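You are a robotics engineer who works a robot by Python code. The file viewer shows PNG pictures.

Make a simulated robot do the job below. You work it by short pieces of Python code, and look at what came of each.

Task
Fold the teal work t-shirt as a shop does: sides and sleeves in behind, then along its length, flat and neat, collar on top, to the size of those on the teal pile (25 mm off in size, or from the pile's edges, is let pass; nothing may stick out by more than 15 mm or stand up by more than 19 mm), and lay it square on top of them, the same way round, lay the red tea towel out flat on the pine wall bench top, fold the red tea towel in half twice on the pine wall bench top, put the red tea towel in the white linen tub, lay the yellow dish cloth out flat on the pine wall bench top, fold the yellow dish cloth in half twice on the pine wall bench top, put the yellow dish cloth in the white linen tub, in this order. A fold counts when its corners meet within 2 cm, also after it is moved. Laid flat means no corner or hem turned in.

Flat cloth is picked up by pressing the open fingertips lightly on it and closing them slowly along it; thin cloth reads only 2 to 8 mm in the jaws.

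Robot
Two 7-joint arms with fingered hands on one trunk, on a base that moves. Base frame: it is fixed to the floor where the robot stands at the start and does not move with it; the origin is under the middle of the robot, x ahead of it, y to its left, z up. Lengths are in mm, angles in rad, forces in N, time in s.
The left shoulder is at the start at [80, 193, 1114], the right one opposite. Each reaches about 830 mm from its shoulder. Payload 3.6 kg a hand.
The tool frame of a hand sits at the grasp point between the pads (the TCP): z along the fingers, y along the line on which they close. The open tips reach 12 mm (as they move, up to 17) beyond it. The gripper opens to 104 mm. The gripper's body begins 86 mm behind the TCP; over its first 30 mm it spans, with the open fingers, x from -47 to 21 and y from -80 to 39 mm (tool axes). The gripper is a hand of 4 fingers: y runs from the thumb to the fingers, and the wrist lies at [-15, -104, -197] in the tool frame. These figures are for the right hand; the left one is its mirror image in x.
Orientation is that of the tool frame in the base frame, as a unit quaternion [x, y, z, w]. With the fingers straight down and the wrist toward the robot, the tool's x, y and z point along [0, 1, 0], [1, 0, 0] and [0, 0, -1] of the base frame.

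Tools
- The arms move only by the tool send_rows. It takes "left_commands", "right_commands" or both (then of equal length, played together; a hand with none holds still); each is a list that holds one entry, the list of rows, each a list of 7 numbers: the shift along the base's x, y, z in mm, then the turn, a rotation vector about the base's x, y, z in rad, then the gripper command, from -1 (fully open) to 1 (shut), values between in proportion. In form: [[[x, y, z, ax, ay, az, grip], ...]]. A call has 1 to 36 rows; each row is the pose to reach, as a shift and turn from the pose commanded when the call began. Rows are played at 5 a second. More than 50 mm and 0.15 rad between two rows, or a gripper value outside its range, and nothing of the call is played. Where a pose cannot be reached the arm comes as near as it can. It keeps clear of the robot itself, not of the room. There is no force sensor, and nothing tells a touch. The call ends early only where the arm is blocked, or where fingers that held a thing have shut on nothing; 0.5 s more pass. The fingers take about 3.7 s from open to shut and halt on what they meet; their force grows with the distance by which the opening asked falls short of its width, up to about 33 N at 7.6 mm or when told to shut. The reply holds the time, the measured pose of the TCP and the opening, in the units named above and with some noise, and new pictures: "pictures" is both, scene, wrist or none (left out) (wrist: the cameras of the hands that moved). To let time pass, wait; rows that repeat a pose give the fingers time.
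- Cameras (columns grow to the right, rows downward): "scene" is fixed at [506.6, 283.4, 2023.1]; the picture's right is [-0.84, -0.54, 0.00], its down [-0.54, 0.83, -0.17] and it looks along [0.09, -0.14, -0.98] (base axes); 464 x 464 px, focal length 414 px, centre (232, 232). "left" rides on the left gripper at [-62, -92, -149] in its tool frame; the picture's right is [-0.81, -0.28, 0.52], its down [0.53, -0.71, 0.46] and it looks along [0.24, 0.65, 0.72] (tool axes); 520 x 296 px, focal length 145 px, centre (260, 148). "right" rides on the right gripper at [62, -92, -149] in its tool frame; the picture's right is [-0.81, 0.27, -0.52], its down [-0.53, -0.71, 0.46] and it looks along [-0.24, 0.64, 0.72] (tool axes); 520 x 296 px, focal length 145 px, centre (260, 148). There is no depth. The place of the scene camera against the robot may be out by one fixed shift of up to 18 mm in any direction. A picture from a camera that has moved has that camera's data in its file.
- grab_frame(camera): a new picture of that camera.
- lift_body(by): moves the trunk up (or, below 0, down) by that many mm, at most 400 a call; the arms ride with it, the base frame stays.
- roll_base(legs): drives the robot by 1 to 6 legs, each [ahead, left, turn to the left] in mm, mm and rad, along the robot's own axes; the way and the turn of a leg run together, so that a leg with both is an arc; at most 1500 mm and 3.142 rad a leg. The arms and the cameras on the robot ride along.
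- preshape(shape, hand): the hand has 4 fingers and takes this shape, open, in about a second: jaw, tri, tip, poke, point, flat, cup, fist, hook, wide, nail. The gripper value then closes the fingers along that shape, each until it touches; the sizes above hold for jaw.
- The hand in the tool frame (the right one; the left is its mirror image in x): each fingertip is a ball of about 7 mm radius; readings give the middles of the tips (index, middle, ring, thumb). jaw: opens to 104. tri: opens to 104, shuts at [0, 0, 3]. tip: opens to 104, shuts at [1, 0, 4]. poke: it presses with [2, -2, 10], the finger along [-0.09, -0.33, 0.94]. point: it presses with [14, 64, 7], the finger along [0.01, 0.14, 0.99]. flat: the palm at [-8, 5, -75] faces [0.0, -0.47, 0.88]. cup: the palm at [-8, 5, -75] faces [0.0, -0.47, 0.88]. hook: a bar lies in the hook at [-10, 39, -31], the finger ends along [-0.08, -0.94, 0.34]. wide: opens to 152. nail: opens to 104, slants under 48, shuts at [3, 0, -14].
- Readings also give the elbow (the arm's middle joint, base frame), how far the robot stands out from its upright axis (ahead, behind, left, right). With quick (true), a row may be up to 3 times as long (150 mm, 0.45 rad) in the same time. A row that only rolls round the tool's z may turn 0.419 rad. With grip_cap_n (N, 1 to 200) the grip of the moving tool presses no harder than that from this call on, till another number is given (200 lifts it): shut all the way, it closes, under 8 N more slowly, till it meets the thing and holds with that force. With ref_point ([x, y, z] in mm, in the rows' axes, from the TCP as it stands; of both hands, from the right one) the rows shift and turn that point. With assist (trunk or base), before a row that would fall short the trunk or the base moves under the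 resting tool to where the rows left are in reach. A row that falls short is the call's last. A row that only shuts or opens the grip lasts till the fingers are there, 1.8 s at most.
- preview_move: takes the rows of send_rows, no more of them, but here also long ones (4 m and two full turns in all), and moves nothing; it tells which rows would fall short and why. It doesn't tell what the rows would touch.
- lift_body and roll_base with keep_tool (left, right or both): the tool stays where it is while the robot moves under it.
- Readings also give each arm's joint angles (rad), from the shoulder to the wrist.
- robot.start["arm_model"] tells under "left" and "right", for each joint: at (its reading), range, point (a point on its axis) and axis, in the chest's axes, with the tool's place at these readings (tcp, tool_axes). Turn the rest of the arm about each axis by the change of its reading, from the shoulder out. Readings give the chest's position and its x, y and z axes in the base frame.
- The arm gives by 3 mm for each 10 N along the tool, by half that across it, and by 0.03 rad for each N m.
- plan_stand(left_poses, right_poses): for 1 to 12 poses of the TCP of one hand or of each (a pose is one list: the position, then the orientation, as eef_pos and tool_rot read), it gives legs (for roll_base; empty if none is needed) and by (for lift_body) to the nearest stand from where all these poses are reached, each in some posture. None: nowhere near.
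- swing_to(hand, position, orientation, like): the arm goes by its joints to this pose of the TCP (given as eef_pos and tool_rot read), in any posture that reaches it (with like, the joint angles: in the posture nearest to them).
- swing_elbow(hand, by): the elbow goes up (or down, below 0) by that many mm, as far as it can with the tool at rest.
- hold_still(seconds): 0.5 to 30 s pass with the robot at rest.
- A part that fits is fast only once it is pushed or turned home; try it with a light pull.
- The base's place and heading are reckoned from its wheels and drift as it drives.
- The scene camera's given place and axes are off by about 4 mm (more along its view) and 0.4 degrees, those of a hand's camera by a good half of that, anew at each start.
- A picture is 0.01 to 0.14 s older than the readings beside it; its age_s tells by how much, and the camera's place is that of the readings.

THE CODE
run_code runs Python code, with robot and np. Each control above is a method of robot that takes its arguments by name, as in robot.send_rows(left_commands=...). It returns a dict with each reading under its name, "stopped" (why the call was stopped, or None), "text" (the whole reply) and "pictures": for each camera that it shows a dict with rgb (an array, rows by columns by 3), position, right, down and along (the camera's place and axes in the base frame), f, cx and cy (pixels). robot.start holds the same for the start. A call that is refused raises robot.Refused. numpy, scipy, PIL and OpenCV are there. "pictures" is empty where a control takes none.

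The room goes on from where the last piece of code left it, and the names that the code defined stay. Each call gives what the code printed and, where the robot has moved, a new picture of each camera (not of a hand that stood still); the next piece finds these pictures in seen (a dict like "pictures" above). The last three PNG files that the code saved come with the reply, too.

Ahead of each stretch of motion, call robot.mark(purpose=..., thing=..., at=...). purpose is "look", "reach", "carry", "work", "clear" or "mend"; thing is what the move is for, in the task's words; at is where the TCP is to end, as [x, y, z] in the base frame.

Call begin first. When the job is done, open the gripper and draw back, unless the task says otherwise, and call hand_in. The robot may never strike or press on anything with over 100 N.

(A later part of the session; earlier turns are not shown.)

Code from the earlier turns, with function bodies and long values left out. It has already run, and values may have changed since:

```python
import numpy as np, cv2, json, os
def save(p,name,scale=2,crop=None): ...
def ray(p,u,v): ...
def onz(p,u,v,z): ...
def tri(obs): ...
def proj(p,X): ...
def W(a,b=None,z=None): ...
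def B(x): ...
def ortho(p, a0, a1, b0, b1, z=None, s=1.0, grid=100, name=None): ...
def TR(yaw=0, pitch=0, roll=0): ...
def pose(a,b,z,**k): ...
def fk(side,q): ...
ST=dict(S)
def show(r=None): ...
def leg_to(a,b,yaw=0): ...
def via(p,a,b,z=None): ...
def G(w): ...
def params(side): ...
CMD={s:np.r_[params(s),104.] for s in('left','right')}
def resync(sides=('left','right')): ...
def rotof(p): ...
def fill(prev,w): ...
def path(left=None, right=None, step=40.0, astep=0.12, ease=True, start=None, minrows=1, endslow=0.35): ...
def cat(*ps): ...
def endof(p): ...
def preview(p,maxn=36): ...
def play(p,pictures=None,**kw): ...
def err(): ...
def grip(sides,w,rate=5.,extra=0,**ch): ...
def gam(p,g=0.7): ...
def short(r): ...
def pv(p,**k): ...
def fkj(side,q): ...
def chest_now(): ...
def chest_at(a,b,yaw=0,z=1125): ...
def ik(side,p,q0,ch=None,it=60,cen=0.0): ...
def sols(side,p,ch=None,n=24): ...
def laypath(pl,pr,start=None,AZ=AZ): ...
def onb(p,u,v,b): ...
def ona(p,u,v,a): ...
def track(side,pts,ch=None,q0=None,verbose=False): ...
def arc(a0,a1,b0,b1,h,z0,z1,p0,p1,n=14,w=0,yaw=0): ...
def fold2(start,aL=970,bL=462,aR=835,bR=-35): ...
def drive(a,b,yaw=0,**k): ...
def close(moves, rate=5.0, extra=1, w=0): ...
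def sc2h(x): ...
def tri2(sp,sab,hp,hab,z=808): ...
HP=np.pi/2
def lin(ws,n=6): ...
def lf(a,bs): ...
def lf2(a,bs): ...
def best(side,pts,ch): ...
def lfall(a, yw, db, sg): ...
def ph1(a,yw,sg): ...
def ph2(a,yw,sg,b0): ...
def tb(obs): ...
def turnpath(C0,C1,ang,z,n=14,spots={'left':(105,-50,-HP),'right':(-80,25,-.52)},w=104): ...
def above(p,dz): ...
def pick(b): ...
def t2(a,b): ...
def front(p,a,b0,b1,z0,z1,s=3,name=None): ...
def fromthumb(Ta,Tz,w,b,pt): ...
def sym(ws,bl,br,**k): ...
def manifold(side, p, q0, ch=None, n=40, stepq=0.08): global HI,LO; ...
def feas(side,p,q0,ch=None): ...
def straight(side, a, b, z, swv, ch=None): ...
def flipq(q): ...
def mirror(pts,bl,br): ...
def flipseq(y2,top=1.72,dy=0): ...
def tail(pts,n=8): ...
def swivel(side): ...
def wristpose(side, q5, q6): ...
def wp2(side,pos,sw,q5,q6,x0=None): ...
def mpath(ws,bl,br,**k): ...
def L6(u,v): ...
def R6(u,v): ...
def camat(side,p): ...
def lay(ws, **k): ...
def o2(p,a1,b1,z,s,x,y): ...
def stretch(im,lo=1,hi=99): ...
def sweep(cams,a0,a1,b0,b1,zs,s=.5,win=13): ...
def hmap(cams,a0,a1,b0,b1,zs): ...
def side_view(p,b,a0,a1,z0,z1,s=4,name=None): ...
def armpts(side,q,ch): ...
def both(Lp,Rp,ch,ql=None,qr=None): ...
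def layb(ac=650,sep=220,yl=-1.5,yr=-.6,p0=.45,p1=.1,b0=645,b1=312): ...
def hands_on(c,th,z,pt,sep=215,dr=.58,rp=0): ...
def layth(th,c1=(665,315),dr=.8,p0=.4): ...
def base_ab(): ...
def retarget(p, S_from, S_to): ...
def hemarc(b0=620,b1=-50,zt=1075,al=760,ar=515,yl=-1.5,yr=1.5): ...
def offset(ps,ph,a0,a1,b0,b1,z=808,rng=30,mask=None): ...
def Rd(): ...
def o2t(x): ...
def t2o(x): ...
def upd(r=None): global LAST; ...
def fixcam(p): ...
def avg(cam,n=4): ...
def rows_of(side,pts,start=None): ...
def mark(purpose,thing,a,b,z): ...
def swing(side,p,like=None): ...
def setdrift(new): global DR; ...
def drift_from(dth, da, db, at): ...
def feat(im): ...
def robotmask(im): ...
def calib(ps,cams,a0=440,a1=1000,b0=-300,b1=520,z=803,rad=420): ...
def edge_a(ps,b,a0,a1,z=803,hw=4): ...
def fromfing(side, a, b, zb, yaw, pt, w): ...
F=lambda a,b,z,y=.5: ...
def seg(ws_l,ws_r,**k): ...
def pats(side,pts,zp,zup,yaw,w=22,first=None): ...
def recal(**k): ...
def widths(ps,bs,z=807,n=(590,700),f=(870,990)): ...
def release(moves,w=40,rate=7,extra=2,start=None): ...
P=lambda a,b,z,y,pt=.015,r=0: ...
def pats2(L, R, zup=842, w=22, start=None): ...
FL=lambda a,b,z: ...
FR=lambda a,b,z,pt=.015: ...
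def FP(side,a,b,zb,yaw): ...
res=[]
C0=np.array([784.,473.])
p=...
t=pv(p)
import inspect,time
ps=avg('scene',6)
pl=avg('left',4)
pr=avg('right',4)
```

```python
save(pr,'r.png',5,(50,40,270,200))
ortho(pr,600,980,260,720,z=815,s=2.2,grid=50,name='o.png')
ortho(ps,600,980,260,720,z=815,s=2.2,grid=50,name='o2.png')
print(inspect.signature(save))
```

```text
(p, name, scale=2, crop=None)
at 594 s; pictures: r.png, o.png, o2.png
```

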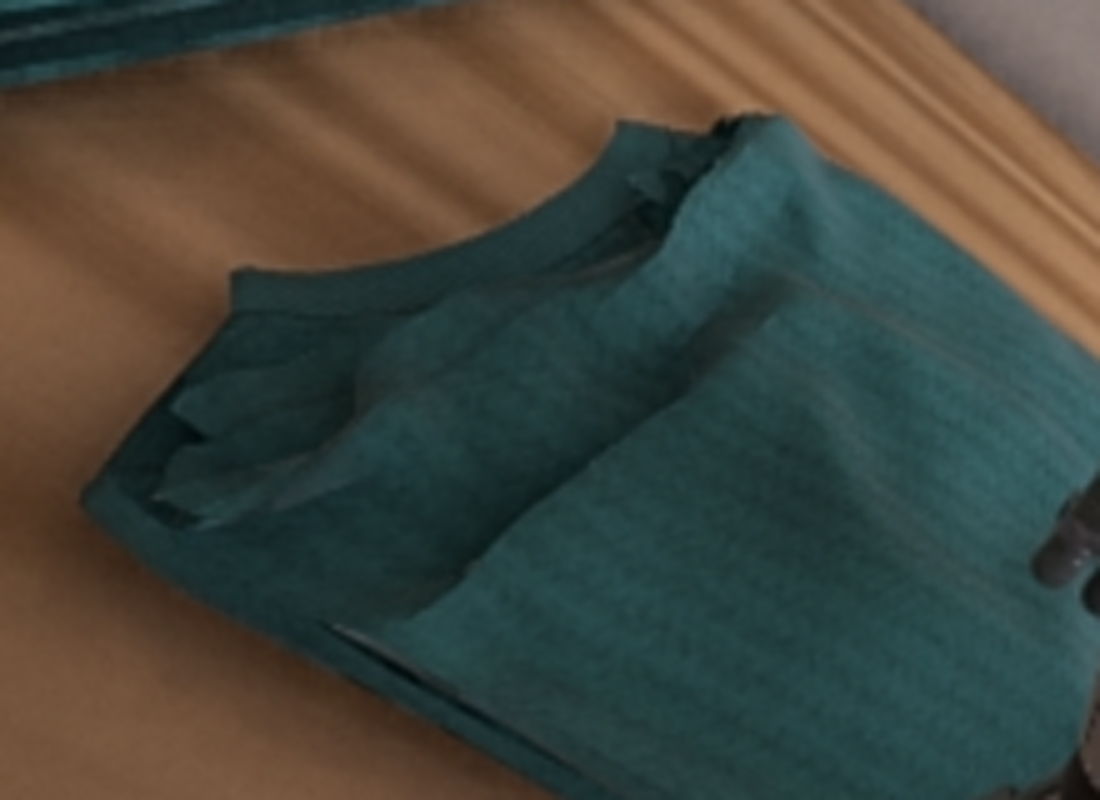

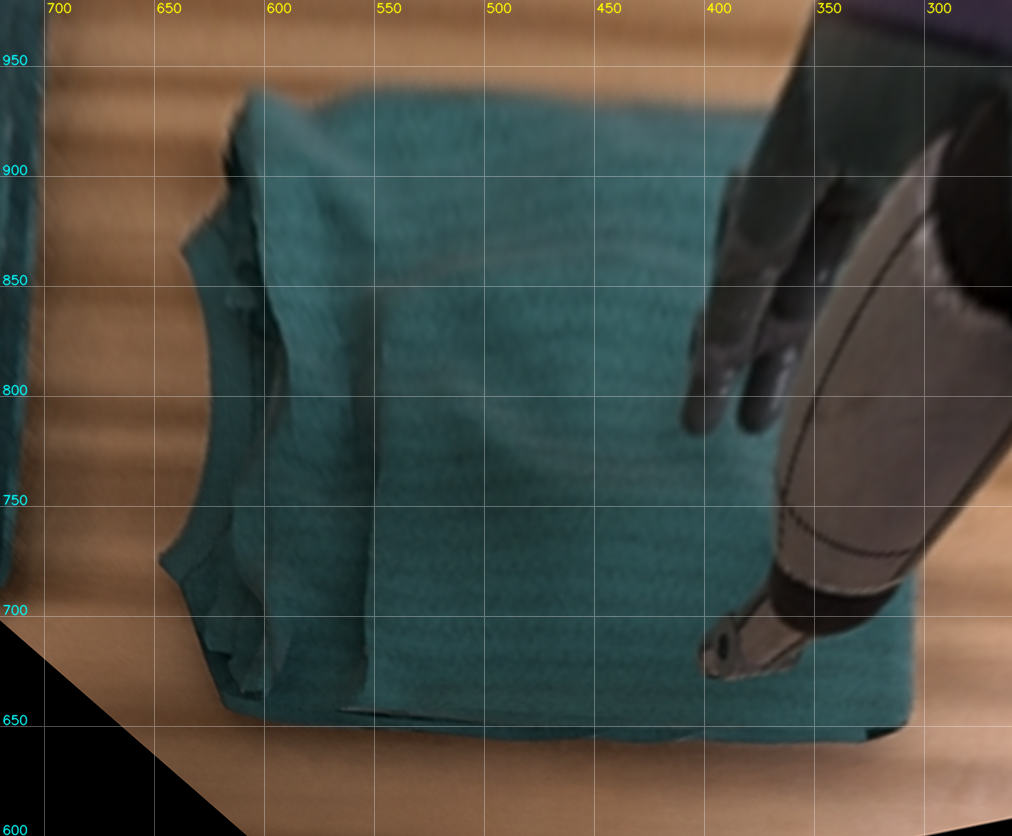

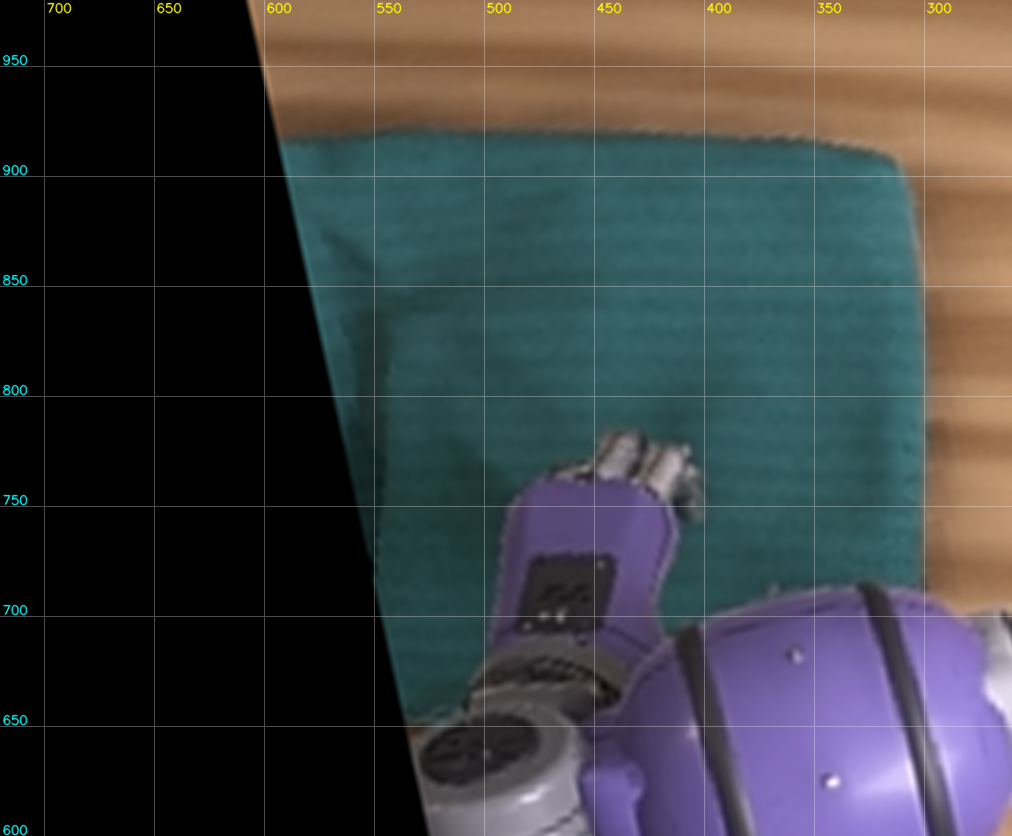

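```python
C0=np.array([784.,473.])
q1=path(left=[(850,700,925,.2,.05,0,70),(752,578,865,0,.015,0,104),(750,575,845,0,.015,0,104)],right=[(702,415,870,-.03,.015,0,80),(704,405,840,-.1,.015,0,104),(704,405,818,-.1,.015,0,104)])
q2=path(left=[dict(z=821)],right=[dict(z=817.5)],start=endof(q1),step=15)
q3=path(left=[dict(b=597)],right=[dict(z=817.5)],start=endof(q2),step=9)
print(pv(cat(q1,q2,q3)))
hmap([pl,pr],640,930,480,660,np.arange(800,850,1.))
```

```text
20 rows: every row is in reach
   b  650  630  610  590  570  550  530  510  490
 920    .    .    .    .    .    .    .    .    .
 900    .    .    .    .    .    .    .    .    .
 880    .    .    .    .    .    .    .    .    .
 860    .    .    .    .    .    .    .    .    .
 840    .    .    .    .    .    .    .    .    .
 820    .    .    .    .    .    .    .    .    .
 800    .    .    .    .    .    .    .    .    .
 780    .    .    .    .    .    .    .    .    .
 760    .    .    .    .    .    .    .    .    .
 740    .    .    .    .    .    .    .    .    .
 720    .    .    .    .    .    .    .    .    .
 700    .    .    .    .    .    .    .    .    .
 680    .    .    .    .    .    .    .    .    .
 660    .    .    .    .    .    .    .    .    .
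at 594 s; pictures: scene
```

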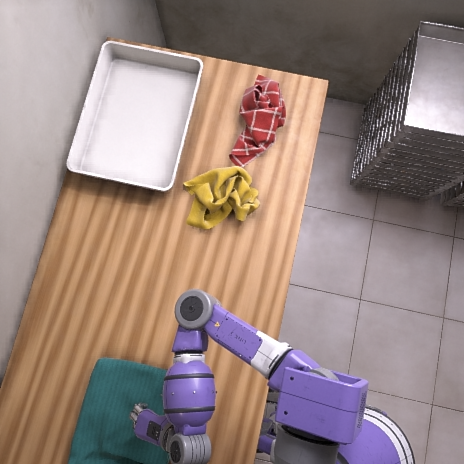

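```python
mark('reach','teal work t-shirt',750,575,845)
play(q1); show()
pl=avg('left',4); pr=avg('right',4)
save(pl,'l.png',2); save(pr,'r.png',2)
hmap([pl,pr],640,930,480,660,np.arange(800,850,1.))
```

```text
left abz [750.1 574.5 844.8] w 98.3 y [1.0, -0.0, 0.02] z [0.02, 0.0, -1.0] q [1.58, 1.0, -1.42, 2.33, 0.53, -1.4, 1.38] elb [ 544.9  861.  1056. ]
right abz [704.3 405.  818.7] w 99.3 y [0.99, -0.1, 0.02] z [0.02, -0.0, -1.0] q [1.56, 0.47, -1.57, 2.25, 0.39, -1.82, 1.73] elb [ 619.6  113.  1000. ]
base ab [295.3 419.9] head -0.009 chest [ 352.7  423.8 1156.7] travel [-380.0, 156.0] t 596.5 stopped None
   b  650  630  610  590  570  550  530  510  490
 920    .    .    .  825  800  829  832  832  832
 900    .    .  834  835  808  809  836  836  835
 880    .    .    .  839  820  821  834  834  837
 860    .    .  801  806  832  831  833  834  835
 840  837    .  807  819  813  843  835  837  839
 820  837  844  805  830  809  826  833  834  841
 800  814    .    .  817  814  819  835  840  838
 780    .    .  845  849  819  823  835  836  834
 760  822    .    .  849  820  829  833  835  846
 740  807  834    .    .  823  830  833  800  835
 720  824  836  819    .  826  831  832  831  832
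 700    .    .    .    .    .  833  833  829  829
 680    .    .  823    .  849  830  826  824  825
 660    .    .    .    .  818  824  825  829    .
at 596 s; pictures: scene, right, left, l.png, r.png
```

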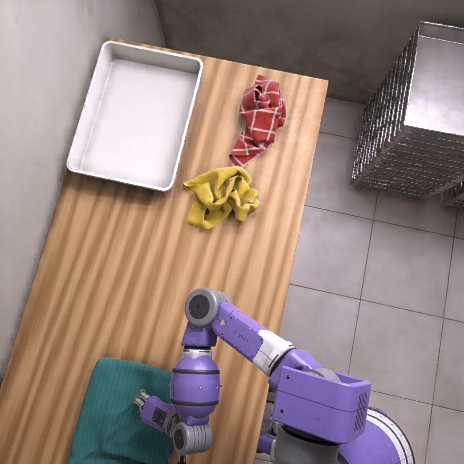

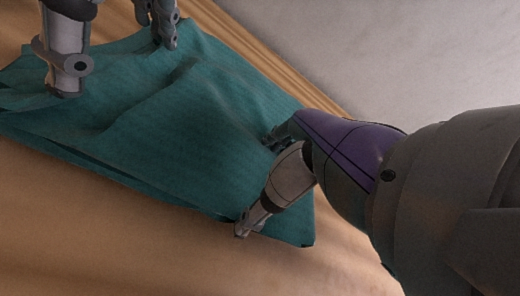

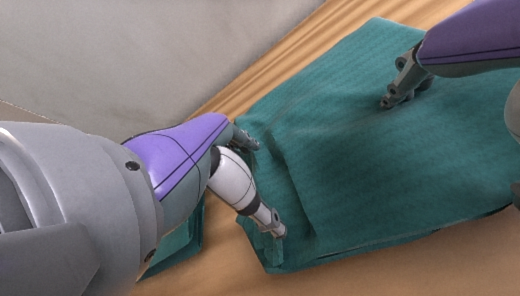

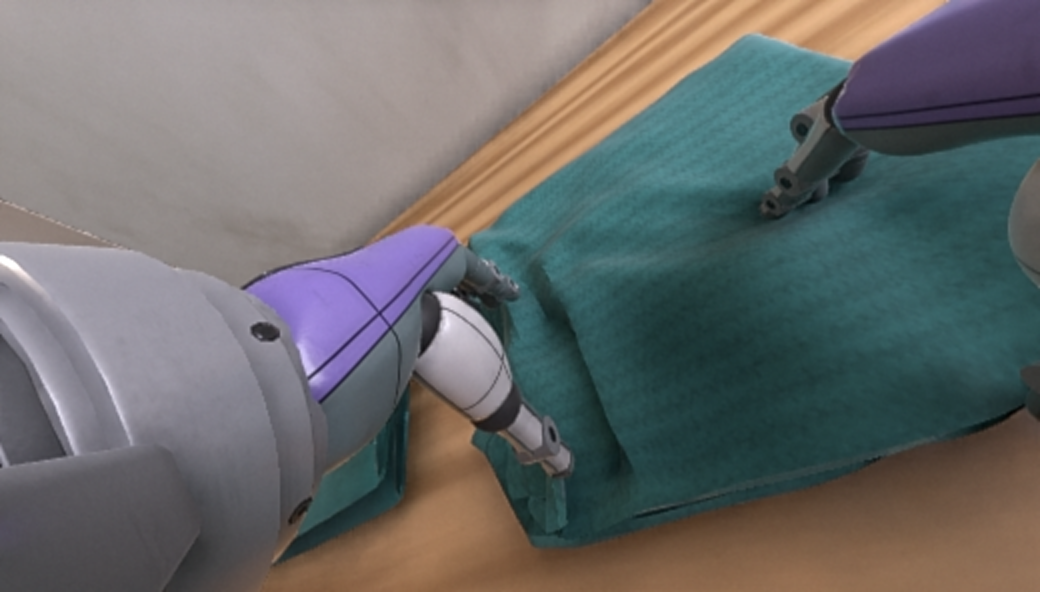

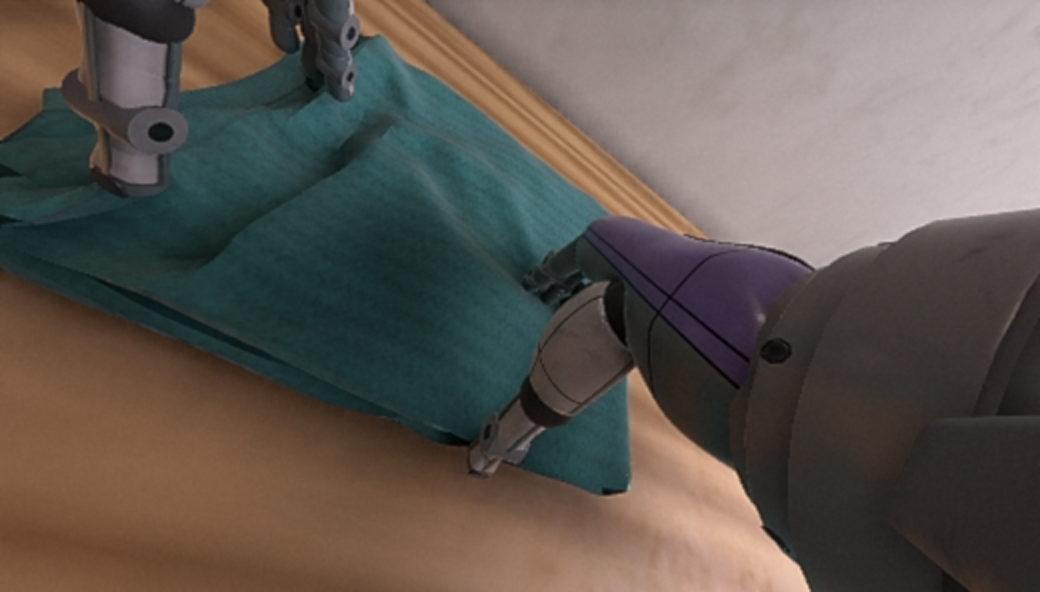

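```python
q2=path(left=[dict(z=819.5,b=573)],step=15)
q3=path(left=[dict(b=595)],start={**CMD,**endof(q2)},step=9)
mark('work','teal work t-shirt',750,595,820)
play(cat(q2,q3)); show()
pl=avg('left',4); pr=avg('right',4)
save(pl,'l.png',4,(200,50,460,296)); save(pr,'r.png',4,(0,0,320,250))
```

```text
left abz [750.2 595.1 820.2] w 103.0 y [1.0, 0.0, 0.01] z [0.01, 0.0, -1.0] q [1.52, 1.05, -1.43, 2.29, 0.48, -1.31, 1.36] elb [ 526.4  872.3 1053. ]
right abz [705.  405.  819.3] w 101.7 y [0.99, -0.1, 0.02] z [0.02, -0.0, -1.0] q [1.56, 0.47, -1.58, 2.25, 0.39, -1.82, 1.73] elb [ 619.6  113.  1000. ]
base ab [295.3 419.9] head -0.009 chest [ 352.7  423.8 1156.7] travel [-380.0, 156.0] t 598.8 stopped None
at 599 s; pictures: scene, left, l.png, r.png
```

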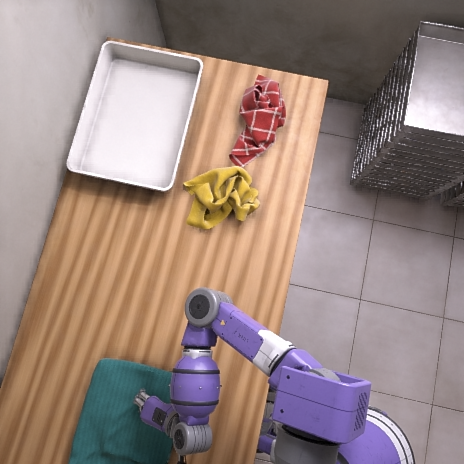

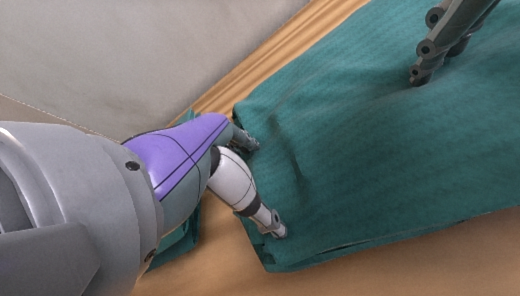

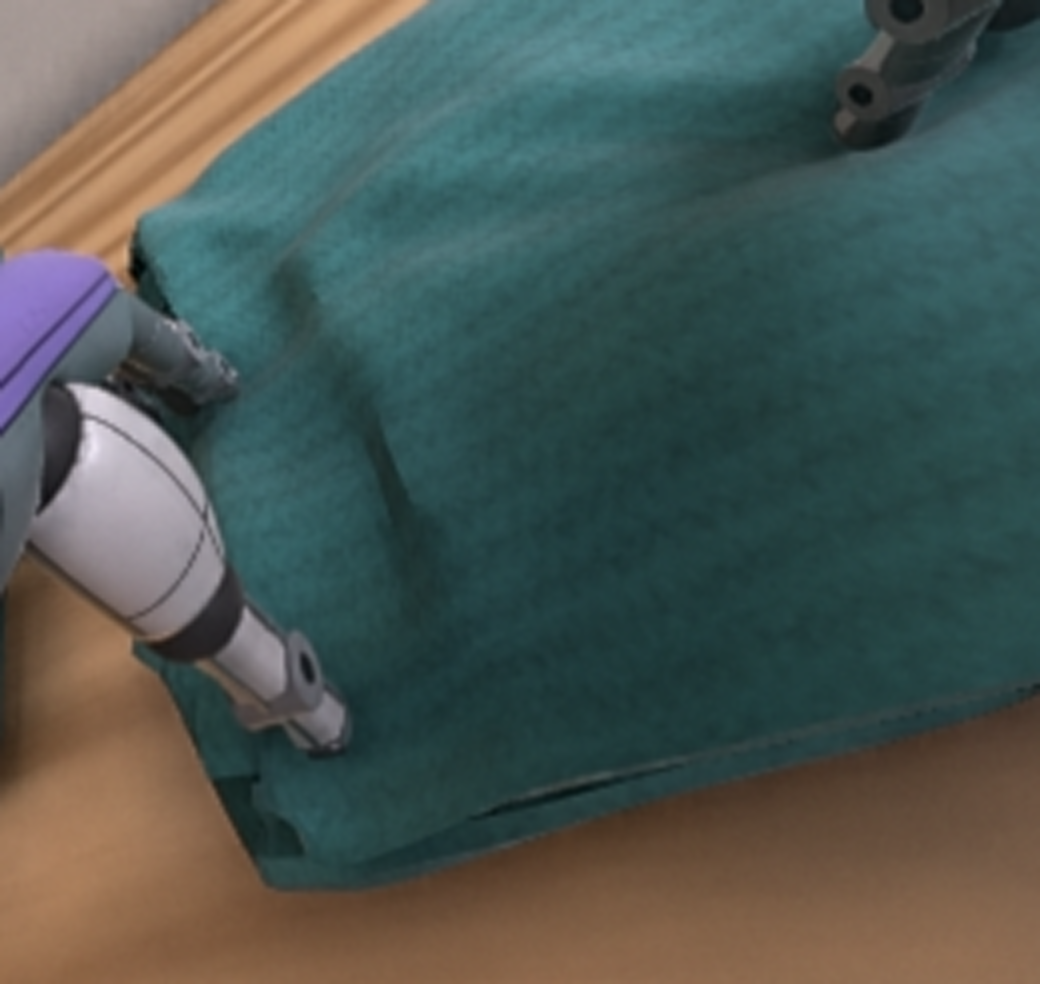

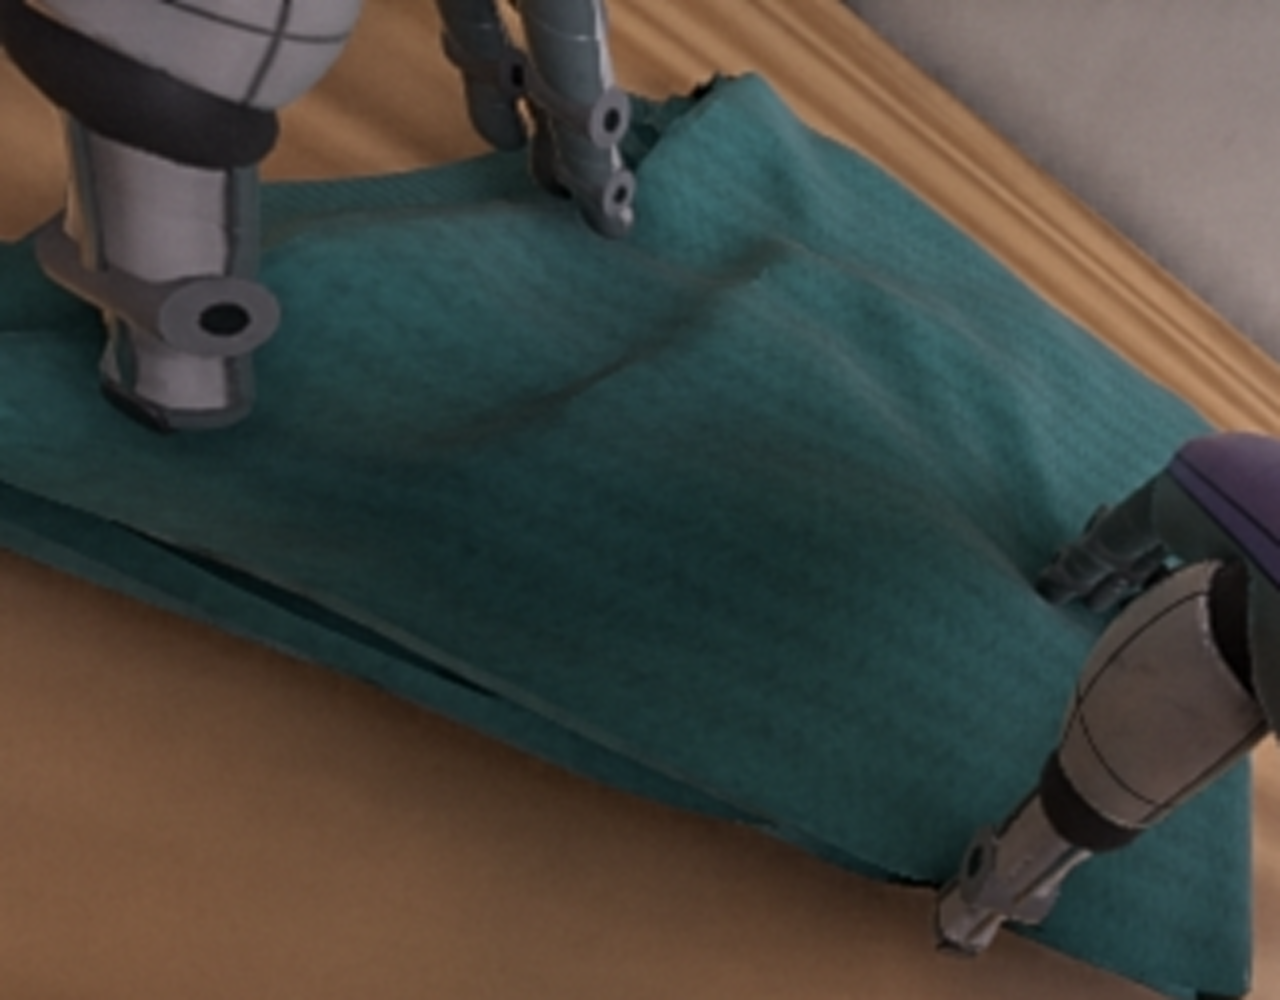

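```python
ortho(pl,600,980,260,720,z=818,s=2.2,grid=50,name='o.png')
```

```text
at 599 s; pictures: o.png
```

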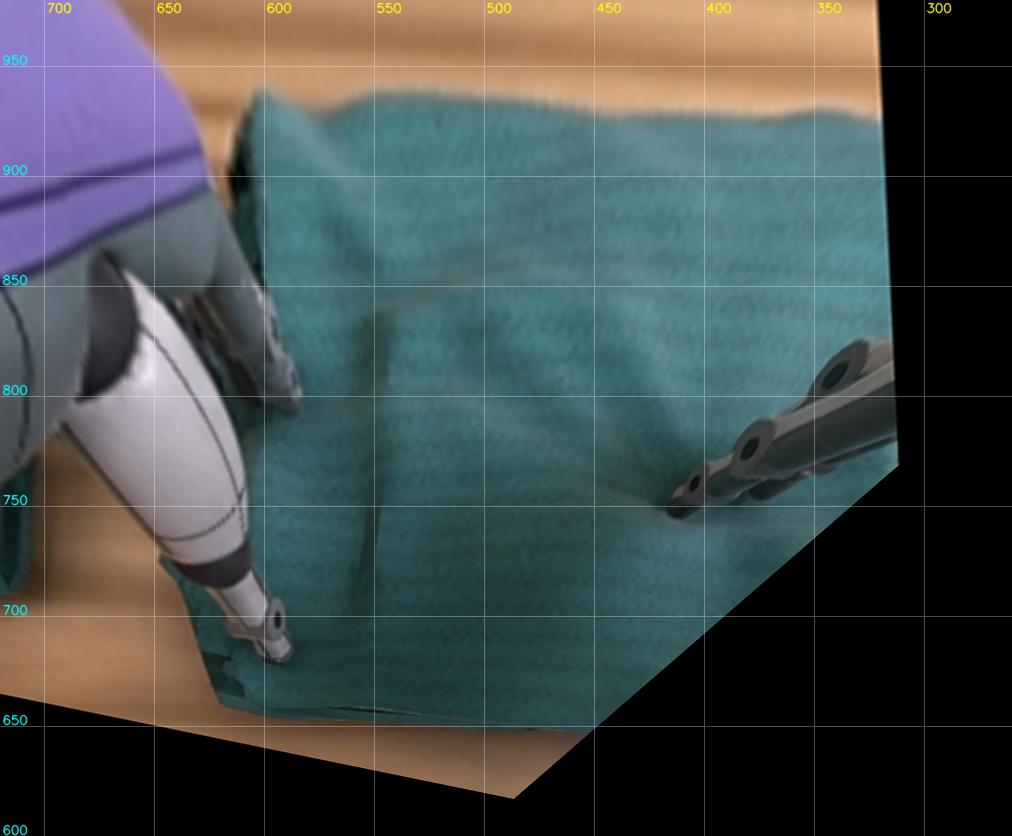

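```python
QN={'left':np.array([1.52,1.05,-1.43,2.29,0.48,-1.31,1.36]),'right':np.array([1.56,0.47,-1.58,2.25,0.39,-1.82,1.73])}
rng=np.random.default_rng(0)
G=np.array([(v,u) for v in np.linspace(-135,135,7) for u in np.linspace(-173,155,8)])
def contacts(sp):
    o=[]
    for s,(v,u,y) in sp.items():
        d=np.array([np.cos(y),np.sin(y)]);n=np.array([-d[1],d[0]])*(1 if s=='left' else -1)
        o+=[np.array([v,u])-60*d,np.array([v,u])+59*d+3*n]
    return np.array(o)
res=[];t0=time.time()
cands=[]
for i in range(40000):
    sp={'left':(rng.uniform(20,110),rng.uniform(-30,110),rng.uniform(-1.6,-.3)),'right':(rng.uniform(-110,0),rng.uniform(-110,50),rng.uniform(-1.2,.2))}
    c=contacts(sp)
    if (np.abs(c[:,0])>115).any() or (c[:,1]>120).any() or (c[:,1]<-145).any():continue
    d=np.linalg.norm(G[:,None]-c[None],axis=2).min(1);cands.append(((d**3).mean()**(1/3),sp))
cands.sort(key=lambda x:x[0])
print(len(cands),cands[0][0],cands[len(cands)//2][0])
ch=chest_now()
for sc,sp in cands[:3000:25]:
    if time.time()-t0>50:break
    for C1 in ((760,450),):
        tp=turnpath(C0,np.array(C1),HP,{'left':819,'right':818},n=4,spots=sp)
        r=both(tp['left'],tp['right'],ch)
        if max(r[1])<2:res.append((round(sc),r[3],r[5],{s:np.round(v,2).tolist() for s,v in sp.items()},C1))
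for r in res:print(r)
```

```text
11294 78.76950077764666 102.06811038751805
(86, [0.16, 0.0], 152, {'left': [84.54, 22.76, -1.28], 'right': [-76.9, -12.31, -1.17]}, (760, 450))
(88, [0.17, 0.0], 167, {'left': [91.79, 31.16, -1.3], 'right': [-60.13, -39.3, -1.06]}, (760, 450))
(90, [0.02, 0.0], 120, {'left': [71.54, -9.23, -1.02], 'right': [-58.82, -11.19, -1.05]}, (760, 450))
(90, [0.27, 0.0], 141, {'left': [96.61, 1.99, -1.33], 'right': [-35.73, -47.22, -1.2]}, (760, 450))
(91, [0.09, 0.0], 110, {'left': [70.06, -20.31, -1.1], 'right': [-50.01, -20.14, -1.12]}, (760, 450))
(91, [0.16, 0.0], 109, {'left': [37.84, 19.18, -1.38], 'right': [-46.85, -49.71, -1.14]}, (760, 450))
(91, [0.12, 0.0], 184, {'left': [99.31, 47.11, -1.55], 'right': [-68.78, -27.35, -1.01]}, (760, 450))
(92, [0.04, 0.04], 151, {'left': [50.78, 49.73, -1.28], 'right': [-1.16, -92.51, -0.58]}, (760, 450))
(92, [0.02, 0.4], 115, {'left': [24.71, 21.25, -1.23], 'right': [-14.86, -87.24, 0.02]}, (760, 450))
(92, [0.16, 0.01], 140, {'left': [48.61, 46.53, -1.43], 'right': [-20.74, -74.53, -0.52]}, (760, 450))
(92, [0.02, 0.0], 107, {'left': [39.41, -7.17, -1.1], 'right': [-74.6, -3.22, -1.13]}, (760, 450))
(93, [0.12, 0.0], 142, {'left': [26.16, 58.4, -1.46], 'right': [-46.94, -68.79, -1.17]}, (760, 450))
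(93, [0.12, 0.0], 127, {'left': [31.82, 44.41, -1.41], 'right': [-69.0, -33.97, -0.98]}, (760, 450))
(94, [0.0, 0.16], 109, {'left': [34.1, 27.03, -1.19], 'right': [-29.22, -61.97, -0.22]}, (760, 450))
(94, [0.06, 0.01], 100, {'left': [22.95, 13.71, -1.26], 'right': [-20.41, -76.93, -0.52]}, (760, 450))
(94, [0.1, 0.0], 141, {'left': [81.11, 26.36, -1.22], 'right': [-24.35, -68.28, -1.17]}, (760, 450))
(94, [0.15, 0.04], 137, {'left': [35.56, 59.19, -1.56], 'right': [-36.28, -57.84, -0.38]}, (760, 450))
(95, [0.02, 0.37], 149, {'left': [61.85, 27.81, -1.16], 'right': [-20.41, -96.44, -0.02]}, (760, 450))
(95, [0.2, 0.0], 92, {'left': [43.37, 3.32, -1.37], 'right': [-28.02, -55.43, -1.15]}, (760, 450))
(95, [0.14, 0.36], 133, {'left': [47.52, 22.21, -1.34], 'right': [-1.77, -101.28, -0.09]}, (760, 450))
(95, [0.22, 0.19], 135, {'left': [36.92, 24.14, -1.47], 'right': [-48.88, -79.99, -0.13]}, (760, 450))
(96, [0.25, 0.0], 99, {'left': [29.42, 4.19, -1.46], 'right': [-83.02, 36.45, -1.2]}, (760, 450))
(96, [0.02, 0.0], 214, {'left': [85.09, 58.29, -1.19], 'right': [-80.84, -76.69, -1.16]}, (760, 450))
(96, [0.16, 0.28], 136, {'left': [56.68, 22.73, -1.34], 'right': [-9.84, -95.5, -0.17]}, (760, 450))
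at 599 s; pictures: none, as the robot has not moved
```

```python
for L in [(88,30,-1.25),(90,45,-1.35)]:
  for R in [(-70,-30,-.5),(-62,-35,-.3),(-66,-15,-.4),(-60,-50,-.25),(-72,-20,-.7)]:
    for C1 in ((760,450),(784,440),(740,470)):
        sp={'left':L,'right':R}
        tp=turnpath(C0,np.array(C1),HP,{'left':819,'right':818},n=5,spots=sp)
        r=both(tp['left'],tp['right'],ch);print(L,R,C1,r[1],r[3],r[5],r[6][1],r[6][3])
```

```text
(88, 30, -1.25) (-70, -30, -0.5) (760, 450) [0.0, 10.0] [0.13, 0.0] 167 [1.6, 0.2, -1.6, 2.0, 0.6, -2.0, 2.1] [1.5, 0.7, -1.3, 1.8, 1.2, -0.9, -0.0]
(88, 30, -1.25) (-70, -30, -0.5) (784, 440) [0.0, 10.0] [0.16, 0.0] 167 [1.6, 0.2, -1.6, 2.0, 0.6, -2.0, 2.1] [1.5, 0.7, -1.3, 1.8, 1.2, -0.9, -0.1]
(88, 30, -1.25) (-70, -30, -0.5) (740, 470) [0.0, 10.0] [0.13, 0.0] 167 [1.6, 0.2, -1.6, 2.0, 0.6, -2.0, 2.1] [1.5, 0.7, -1.3, 1.9, 1.1, -0.9, 0.1]
(88, 30, -1.25) (-62, -35, -0.3) (760, 450) [0.0, 0.0] [0.13, 0.01] 163 [1.4, 0.3, -1.4, 2.1, 0.3, -2.0, 1.7] [1.5, 0.7, -1.2, 1.7, 1.3, -1.0, -0.4]
(88, 30, -1.25) (-62, -35, -0.3) (784, 440) [0.0, 0.0] [0.16, 0.01] 163 [1.4, 0.3, -1.4, 2.1, 0.3, -2.0, 1.7] [1.5, 0.6, -1.2, 1.6, 1.4, -1.0, -0.5]
(88, 30, -1.25) (-62, -35, -0.3) (740, 470) [0.0, 0.0] [0.13, 0.01] 163 [1.4, 0.3, -1.4, 2.1, 0.3, -2.0, 1.7] [1.5, 0.6, -1.2, 1.8, 1.3, -1.0, -0.3]
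(88, 30, -1.25) (-66, -15, -0.4) (760, 450) [0.0, 10.0] [0.13, 0.0] 159 [1.5, 0.2, -1.5, 2.0, 0.4, -2.0, 1.9] [1.5, 0.7, -1.3, 1.9, 1.2, -0.9, -0.1]
(88, 30, -1.25) (-66, -15, -0.4) (784, 440) [0.0, 10.0] [0.16, 0.0] 159 [1.5, 0.2, -1.5, 2.0, 0.4, -2.0, 1.9] [1.5, 0.7, -1.2, 1.8, 1.3, -0.9, -0.2]
(88, 30, -1.25) (-66, -15, -0.4) (740, 470) [0.0, 10.0] [0.13, 0.0] 159 [1.5, 0.2, -1.5, 2.0, 0.4, -2.0, 1.9] [1.5, 0.7, -1.3, 1.9, 1.1, -1.0, -0.0]
(88, 30, -1.25) (-60, -50, -0.25) (760, 450) [0.0, 0.0] [0.13, 0.06] 168 [1.4, 0.3, -1.4, 2.1, 0.3, -2.0, 1.6] [1.5, 0.6, -1.2, 1.6, 1.4, -1.0, -0.5]
(88, 30, -1.25) (-60, -50, -0.25) (784, 440) [0.0, 0.0] [0.16, 0.06] 168 [1.4, 0.3, -1.4, 2.1, 0.3, -2.0, 1.6] [1.5, 0.6, -1.1, 1.5, 1.4, -1.1, -0.6]
(88, 30, -1.25) (-60, -50, -0.25) (740, 470) [0.0, 0.0] [0.13, 0.06] 168 [1.4, 0.3, -1.4, 2.1, 0.3, -2.0, 1.6] [1.5, 0.6, -1.2, 1.7, 1.3, -1.0, -0.4]
(88, 30, -1.25) (-72, -20, -0.7) (760, 450) [0.0, 4.0] [0.13, 0.0] 167 [1.8, 0.1, -1.7, 1.9, 0.8, -2.0, 2.5] [1.5, 0.8, -1.3, 2.0, 0.9, -1.0, 0.3]
(88, 30, -1.25) (-72, -20, -0.7) (784, 440) [0.0, 4.0] [0.16, 0.0] 167 [1.8, 0.1, -1.7, 1.9, 0.8, -2.0, 2.5] [1.5, 0.8, -1.3, 1.9, 1.0, -0.9, 0.2]
(88, 30, -1.25) (-72, -20, -0.7) (740, 470) [0.0, 4.0] [0.13, 0.0] 167 [1.8, 0.1, -1.7, 1.9, 0.8, -2.0, 2.5] [1.5, 0.7, -1.3, 2.0, 0.9, -1.0, 0.4]
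(90, 45, -1.35) (-70, -30, -0.5) (760, 450) [0.0, 10.0] [0.15, 0.0] 175 [1.6, 0.2, -1.6, 2.0, 0.6, -2.0, 2.1] [1.5, 0.7, -1.3, 1.8, 1.2, -0.9, -0.0]
(90, 45, -1.35) (-70, -30, -0.5) (784, 440) [0.0, 10.0] [0.21, 0.0] 175 [1.6, 0.2, -1.6, 2.0, 0.6, -2.0, 2.1] [1.5, 0.7, -1.3, 1.8, 1.2, -0.9, -0.1]
(90, 45, -1.35) (-70, -30, -0.5) (740, 470) [0.0, 10.0] [0.07, 0.0] 175 [1.6, 0.2, -1.6, 2.0, 0.6, -2.0, 2.1] [1.5, 0.7, -1.3, 1.9, 1.1, -0.9, 0.1]
(90, 45, -1.35) (-62, -35, -0.3) (760, 450) [0.0, 0.0] [0.15, 0.01] 172 [1.4, 0.3, -1.4, 2.1, 0.3, -2.0, 1.7] [1.5, 0.7, -1.2, 1.7, 1.3, -1.0, -0.4]
(90, 45, -1.35) (-62, -35, -0.3) (784, 440) [0.0, 0.0] [0.21, 0.01] 172 [1.4, 0.3, -1.4, 2.1, 0.3, -2.0, 1.7] [1.5, 0.6, -1.2, 1.6, 1.4, -1.0, -0.5]
(90, 45, -1.35) (-62, -35, -0.3) (740, 470) [0.0, 0.0] [0.07, 0.01] 172 [1.4, 0.3, -1.4, 2.1, 0.3, -2.0, 1.7] [1.5, 0.6, -1.2, 1.8, 1.3, -1.0, -0.3]
(90, 45, -1.35) (-66, -15, -0.4) (760, 450) [0.0, 10.0] [0.15, 0.0] 165 [1.5, 0.2, -1.5, 2.0, 0.4, -2.0, 1.9] [1.5, 0.7, -1.3, 1.9, 1.2, -0.9, -0.1]
(90, 45, -1.35) (-66, -15, -0.4) (784, 440) [0.0, 10.0] [0.21, 0.0] 165 [1.5, 0.2, -1.5, 2.0, 0.4, -2.0, 1.9] [1.5, 0.7, -1.2, 1.8, 1.3, -0.9, -0.2]
(90, 45, -1.35) (-66, -15, -0.4) (740, 470) [0.0, 10.0] [0.07, 0.0] 165 [1.5, 0.2, -1.5, 2.0, 0.4, -2.0, 1.9] [1.5, 0.7, -1.3, 1.9, 1.1, -1.0, -0.0]
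(90, 45, -1.35) (-60, -50, -0.25) (760, 450) [0.0, 0.0] [0.15, 0.06] 178 [1.4, 0.3, -1.4, 2.1, 0.3, -2.0, 1.6] [1.5, 0.6, -1.2, 1.6, 1.4, -1.0, -0.5]
(90, 45, -1.35) (-60, -50, -0.25) (784, 440) [0.0, 0.0] [0.21, 0.06] 178 [1.4, 0.3, -1.4, 2.1, 0.3, -2.0, 1.6] [1.5, 0.6, -1.1, 1.5, 1.4, -1.1, -0.6]
(90, 45, -1.35) (-60, -50, -0.25) (740, 470) [0.0, 0.0] [0.07, 0.06] 178 [1.4, 0.3, -1.4, 2.1, 0.3, -2.0, 1.6] [1.5, 0.6, -1.2, 1.7, 1.3, -1.0, -0.4]
(90, 45, -1.35) (-72, -20, -0.7) (760, 450) [0.0, 4.0] [0.15, 0.0] 174 [1.8, 0.1, -1.7, 1.9, 0.8, -2.0, 2.5] [1.5, 0.8, -1.3, 2.0, 0.9, -1.0, 0.3]
(90, 45, -1.35) (-72, -20, -0.7) (784, 440) [0.0, 4.0] [0.21, 0.0] 174 [1.8, 0.1, -1.7, 1.9, 0.8, -2.0, 2.5] [1.5, 0.8, -1.3, 1.9, 1.0, -0.9, 0.2]
(90, 45, -1.35) (-72, -20, -0.7) (740, 470) [0.0, 4.0] [0.07, 0.0] 174 [1.8, 0.1, -1.7, 1.9, 0.8, -2.0, 2.5] [1.5, 0.7, -1.3, 2.0, 0.9, -1.0, 0.4]
at 599 s; pictures: none, as the robot has not moved
```

```python
sp={'left':(88,40,-1.33),'right':(-60,-45,-.12)};C1=np.array([770.,440.])
tp=turnpath(C0,C1,HP,{'left':819,'right':817.5},n=15,spots=sp)
L0,R0=tp['left'][0],tp['right'][0]
q1=path(left=[dict(z=852),dict(a=L0[0],b=L0[1],z=856,yaw=L0[3]),dict(z=L0[2])],right=[dict(z=845),dict(a=R0[0],b=R0[1],z=848,yaw=R0[3]),dict(z=R0[2])],astep=.14)
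q2={s:v[1:] for s,v in tp.items()}
print(both(tp['left'],tp['right'],ch))
print(pv(q1)); t=pv(cat(q1,q2)); print(t)
if 'every row' in t:
    mark('reach','teal work t-shirt',*L0[:3]); play(q1); show()
    ps=avg('scene',6);pl=avg('left',4); pr=avg('right',4)
    save(pl,'l.png',2); save(pr,'r.png',2)
```

```text
Traceback (most recent call last):
  File "code124", line 9, in both
    ql,e1,_=ik('left',l,ql,ch,it=40 if i==0 else 16,cen=.25);qr,e2,_=ik('right',r_,qr,ch,it=40 if i==0 else 16,cen=.25)
            ~~^^^^^^^^^^^^^^^^^^^^^^^^^^^^^^^^^^^^^^^^^^^^^^
  File "code20", line 23, in ik
    c,C=ch or chest_now();x=C.T@(W(p[:3])-c);Rt=C.T@rotof(p).as_matrix();q=np.array(q0,float)
                                                    ~~~~~^^^
  File "code10", line 12, in rotof
    def rotof(p): return TR(p[3],p[4],p[5])
                         ~~^^^^^^^^^^^^^^^^
  File "code5", line 8, in TR
    return Rot.from_euler('z',TH+yaw)*Rot.from_matrix(R0)*Rot.from_euler('x',-pitch)*Rot.from_euler('y',roll)
                                      ~~~~~~~~~~~~~~~^^^^
ValueError: Expected `matrix` to have shape (3, 3) or (N, 3, 3), got (7,)
at 599 s; pictures: none, as the robot has not moved
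```

```python
R0=np.array([[0,1,0],[1,0,0],[0,0,-1.]])
import types
used=set()
def names(co):
    s=set(co.co_names)
    for c in co.co_consts:
        if isinstance(c,types.CodeType): s|=names(c)
    return s
gl=globals()
for k,f in list(gl.items()):
    if isinstance(f,types.FunctionType) and f.__globals__ is gl: used|=names(f.__code__)
print(sorted(n for n in used if n in gl and not callable(gl[n]) and not isinstance(gl[n],types.ModuleType)))
print(sorted(n for n in gl if isinstance(gl[n],types.FunctionType)))
print(params('left'),CMD['left'],params('right'),CMD['right'])
```

```text
['AM', 'AX', 'BL', 'BOTH', 'BR', 'CMD', 'DR', 'EA', 'EB', 'EZ', 'G', 'HI', 'HP', 'KK', 'LAST', 'LO', 'Ld', 'OFF', 'PT', 'QN', 'R0', 'RAW', 'RB', 'SEEDS', 'ST', 'T', 'TA', 'TH', 'ZT', 'pl', 'pr', 'r_', 'robot', 'x']
['B', 'F', 'FL', 'FP', 'FR', 'L6', 'P', 'R6', 'Rd', 'TR', 'W', 'above', 'arc', 'armpts', 'avg', 'base_ab', 'best', 'both', 'calib', 'camat', 'cat', 'chest_at', 'chest_now', 'close', 'contacts', 'drift_from', 'drive', 'edge_a', 'endof', 'err', 'feas', 'feat', 'fill', 'fixcam', 'fk', 'fkj', 'flipq', 'flipseq', 'fold2', 'fromfing', 'fromthumb', 'front', 'gam', 'grip', 'hands_on', 'hemarc', 'hmap', 'ik', 'lay', 'layb', 'laypath', 'layth', 'least_squares', 'leg_to', 'lf', 'lf2', 'lfall', 'lin', 'manifold', 'mark', 'minimize', 'mirror', 'mpath', 'names', 'o2', 'o2t', 'offset', 'ona', 'onb', 'onz', 'ortho', 'params', 'path', 'pats', 'pats2', 'ph1', 'ph2', 'pick', 'play', 'pose', 'preview', 'proj', 'pv', 'ray', 'recal', 'release', 'resync', 'retarget', 'robotmask', 'rotof', 'rows_of', 'save', 'sc2h', 'seg', 'setdrift', 'short', 'show', 'side_view', 'sols', 'straight', 'stretch', 'sweep', 'swing', 'swivel', 'sym', 't2', 't2o', 'tail', 'tb', 'track', 'tri', 'tri2', 'turnpath', 'upd', 'via',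 'widths', 'wp2', 'wristpose']
[750.2 595.1 820.2   0.    0.    0. ] [750.  595.  819.5   0.    0.    0.  104. ] [705.  405.  819.3  -0.1   0.    0. ] [704.  405.  818.   -0.1   0.    0.  104. ]
at 599 s; pictures: none, as the robot has not moved
```

```python
for nm in ['G','T','x','r_','KK','LAST','Ld','OFF','PT','RB','TA','AX']:
    print(nm,[k for k,f in list(gl.items()) if isinstance(f,types.FunctionType) and f.__globals__ is gl and nm in names(f.__code__)])
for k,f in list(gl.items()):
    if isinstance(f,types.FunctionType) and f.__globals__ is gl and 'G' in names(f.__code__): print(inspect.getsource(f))
```

```text
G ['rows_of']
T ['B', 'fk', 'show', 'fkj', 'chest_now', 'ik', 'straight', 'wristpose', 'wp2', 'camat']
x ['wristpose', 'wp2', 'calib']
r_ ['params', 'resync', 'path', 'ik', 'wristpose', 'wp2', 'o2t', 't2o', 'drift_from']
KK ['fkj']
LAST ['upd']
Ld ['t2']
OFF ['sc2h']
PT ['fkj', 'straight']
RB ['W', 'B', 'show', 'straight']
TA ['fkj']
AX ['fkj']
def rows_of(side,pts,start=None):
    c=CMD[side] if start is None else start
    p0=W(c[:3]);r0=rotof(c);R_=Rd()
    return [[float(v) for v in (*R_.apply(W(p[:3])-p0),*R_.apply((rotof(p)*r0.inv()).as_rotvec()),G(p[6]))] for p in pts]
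at 599 s; pictures: none, as the robot has not moved
```

```python
import linecache,re
def G(w): return float(np.clip(1-w/52.,-1,1))
KEEP={k:gl[k] for k in gl if (isinstance(gl[k],types.FunctionType) or k in 'AM AX BOTH EA EB EZ HI HP KK LO PT R0 RB SEEDS TA TH ZT'.split())}
def intact(): 
    bad=[k for k,v in KEEP.items() if gl[k] is not v]
    if bad: print('OVERWRITTEN',bad)
    return not bad
sp={'left':(88,40,-1.33),'right':(-60,-45,-.12)};C1=np.array([770.,440.])
tp=turnpath(C0,C1,HP,{'left':819,'right':817.5},n=15,spots=sp)
l0,r0_=tp['left'][0],tp['right'][0]
q1=path(left=[dict(z=852),dict(a=l0[0],b=l0[1],z=856,yaw=l0[3]),dict(z=l0[2])],right=[dict(z=845),dict(a=r0_[0],b=r0_[1],z=848,yaw=r0_[3]),dict(z=r0_[2])],astep=.14)
q2={s:v[1:] for s,v in tp.items()}
print(both(tp['left'],tp['right'],ch))
t=pv(cat(q1,q2)); print(t)
if 'every row' in t and intact():
    mark('reach','teal work t-shirt',*l0[:3]); play(q1); show()
    ps=avg('scene',6);pl=avg('left',4); pr=avg('right',4)
    save(pl,'l.png',2); save(pr,'r.png',2)
```

```text
('err', [0.0, 0.0], 'marg', [0.18, 0.14], 'gap', 171, [[1.5, 0.6, -1.0, 1.3, 1.5, -1.2, -0.8], [1.4, 0.4, -1.4, 2.1, 0.3, -1.9, 1.5], [1.1, 0.7, -1.1, 2.3, 0.2, -1.8, 1.4], [1.4, 0.6, -1.0, 1.6, 1.5, -1.2, -0.7]])
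28 rows: every row is in reach
left abz [872.4 512.  820.9] w 98.5 y [0.24, -0.97, 0.02] z [0.01, -0.02, -1.0] q [1.72, 0.65, -1.39, 1.34, 1.76, -0.96, -0.82] elb [ 622.5  780.  1055. ]
right abz [724.1 428.1 819.1] w 101.9 y [0.99, -0.12, 0.02] z [0.02, -0.0, -1.0] q [1.57, 0.39, -1.55, 2.13, 0.41, -1.81, 1.71] elb [628.6 137.4 999. ]
base ab [295.3 419.9] head -0.009 chest [ 352.   423.7 1157.3] travel [-380.0, 156.0] t 604.2 stopped None
at 605 s; pictures: scene, right, left, l.png, r.png
```

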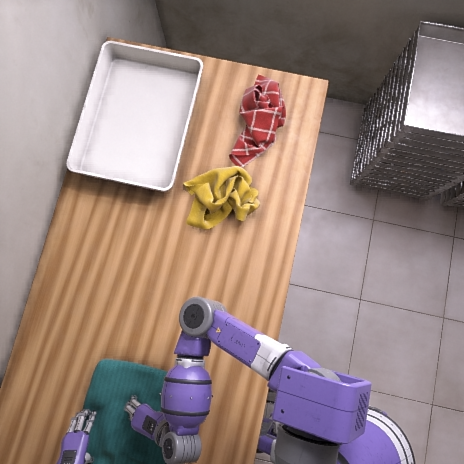

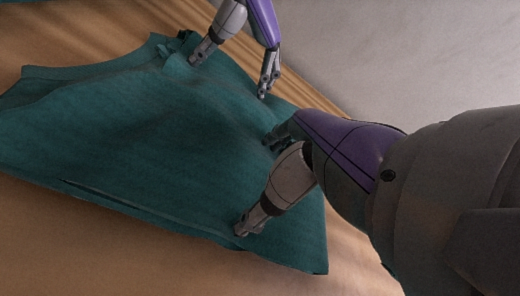

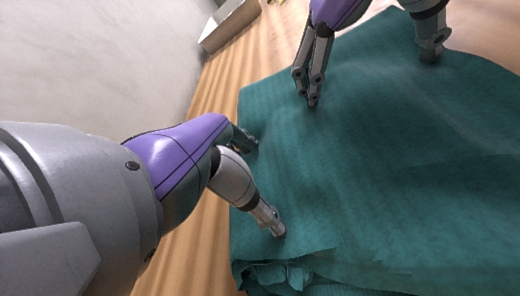

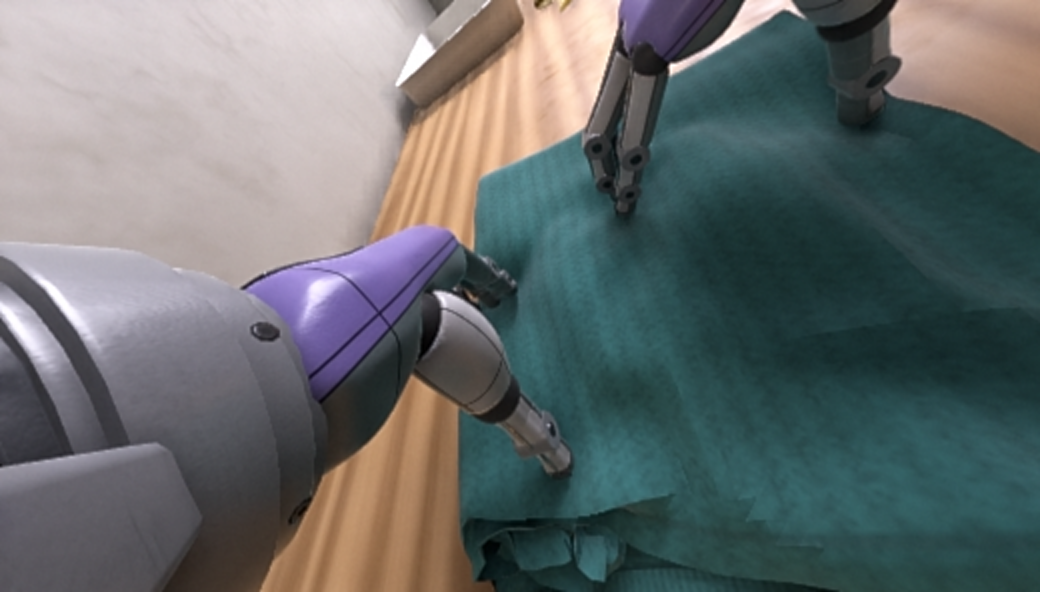

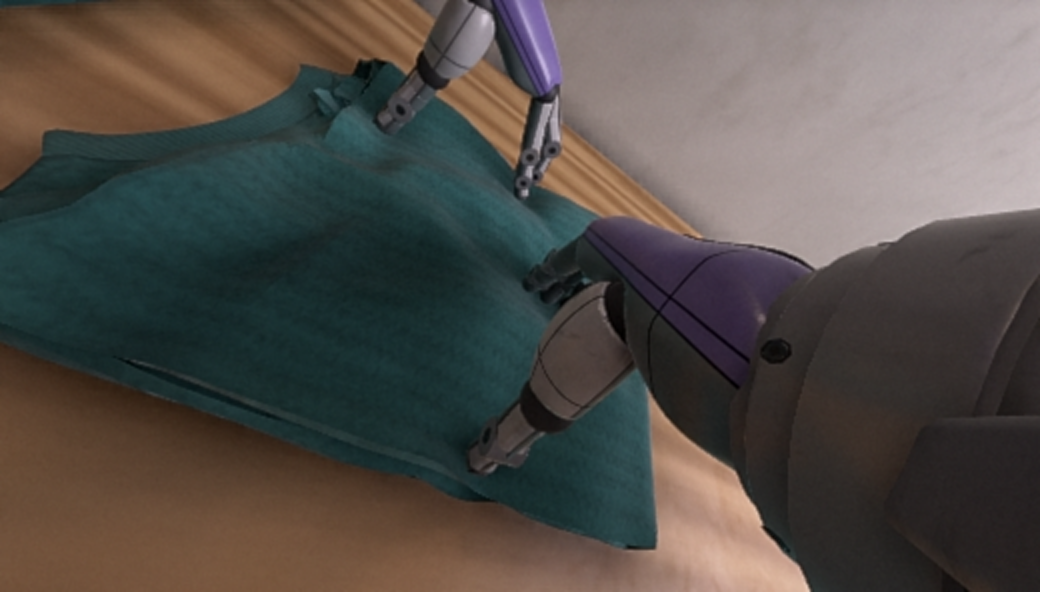

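```python
mark('work','teal work t-shirt',*q2['left'][-1][:3])
play({s:v[:7] for s,v in q2.items()}); show()
ps=avg('scene',6);pl=avg('left',4); pr=avg('right',4)
save(pl,'l.png',2); save(pr,'r.png',2); ortho(ps,520,1020,220,700,z=815,s=1.8,grid=50,name='o.png')
```

```text
left abz [820.3 550.5 820.1] w 98.5 y [0.81, -0.58, 0.02] z [0.02, -0.01, -1.0] q [1.68, 0.94, -1.48, 1.92, 0.93, -0.82, 0.53] elb [ 564.2  849.5 1066. ]
right abz [764.4 389.8 818.9] w 92.0 y [0.83, 0.56, 0.02] z [0.01, 0.01, -1.0] q [1.74, 0.73, -1.62, 2.09, 0.66, -1.02, 0.96] elb [ 603.    42.7 1058. ]
base ab [295.3 419.9] head -0.009 chest [ 352.6  423.8 1156.8] travel [-380.0, 156.0] t 606.8 stopped None
at 607 s; pictures: scene, right, left, l.png, r.png, o.png
```

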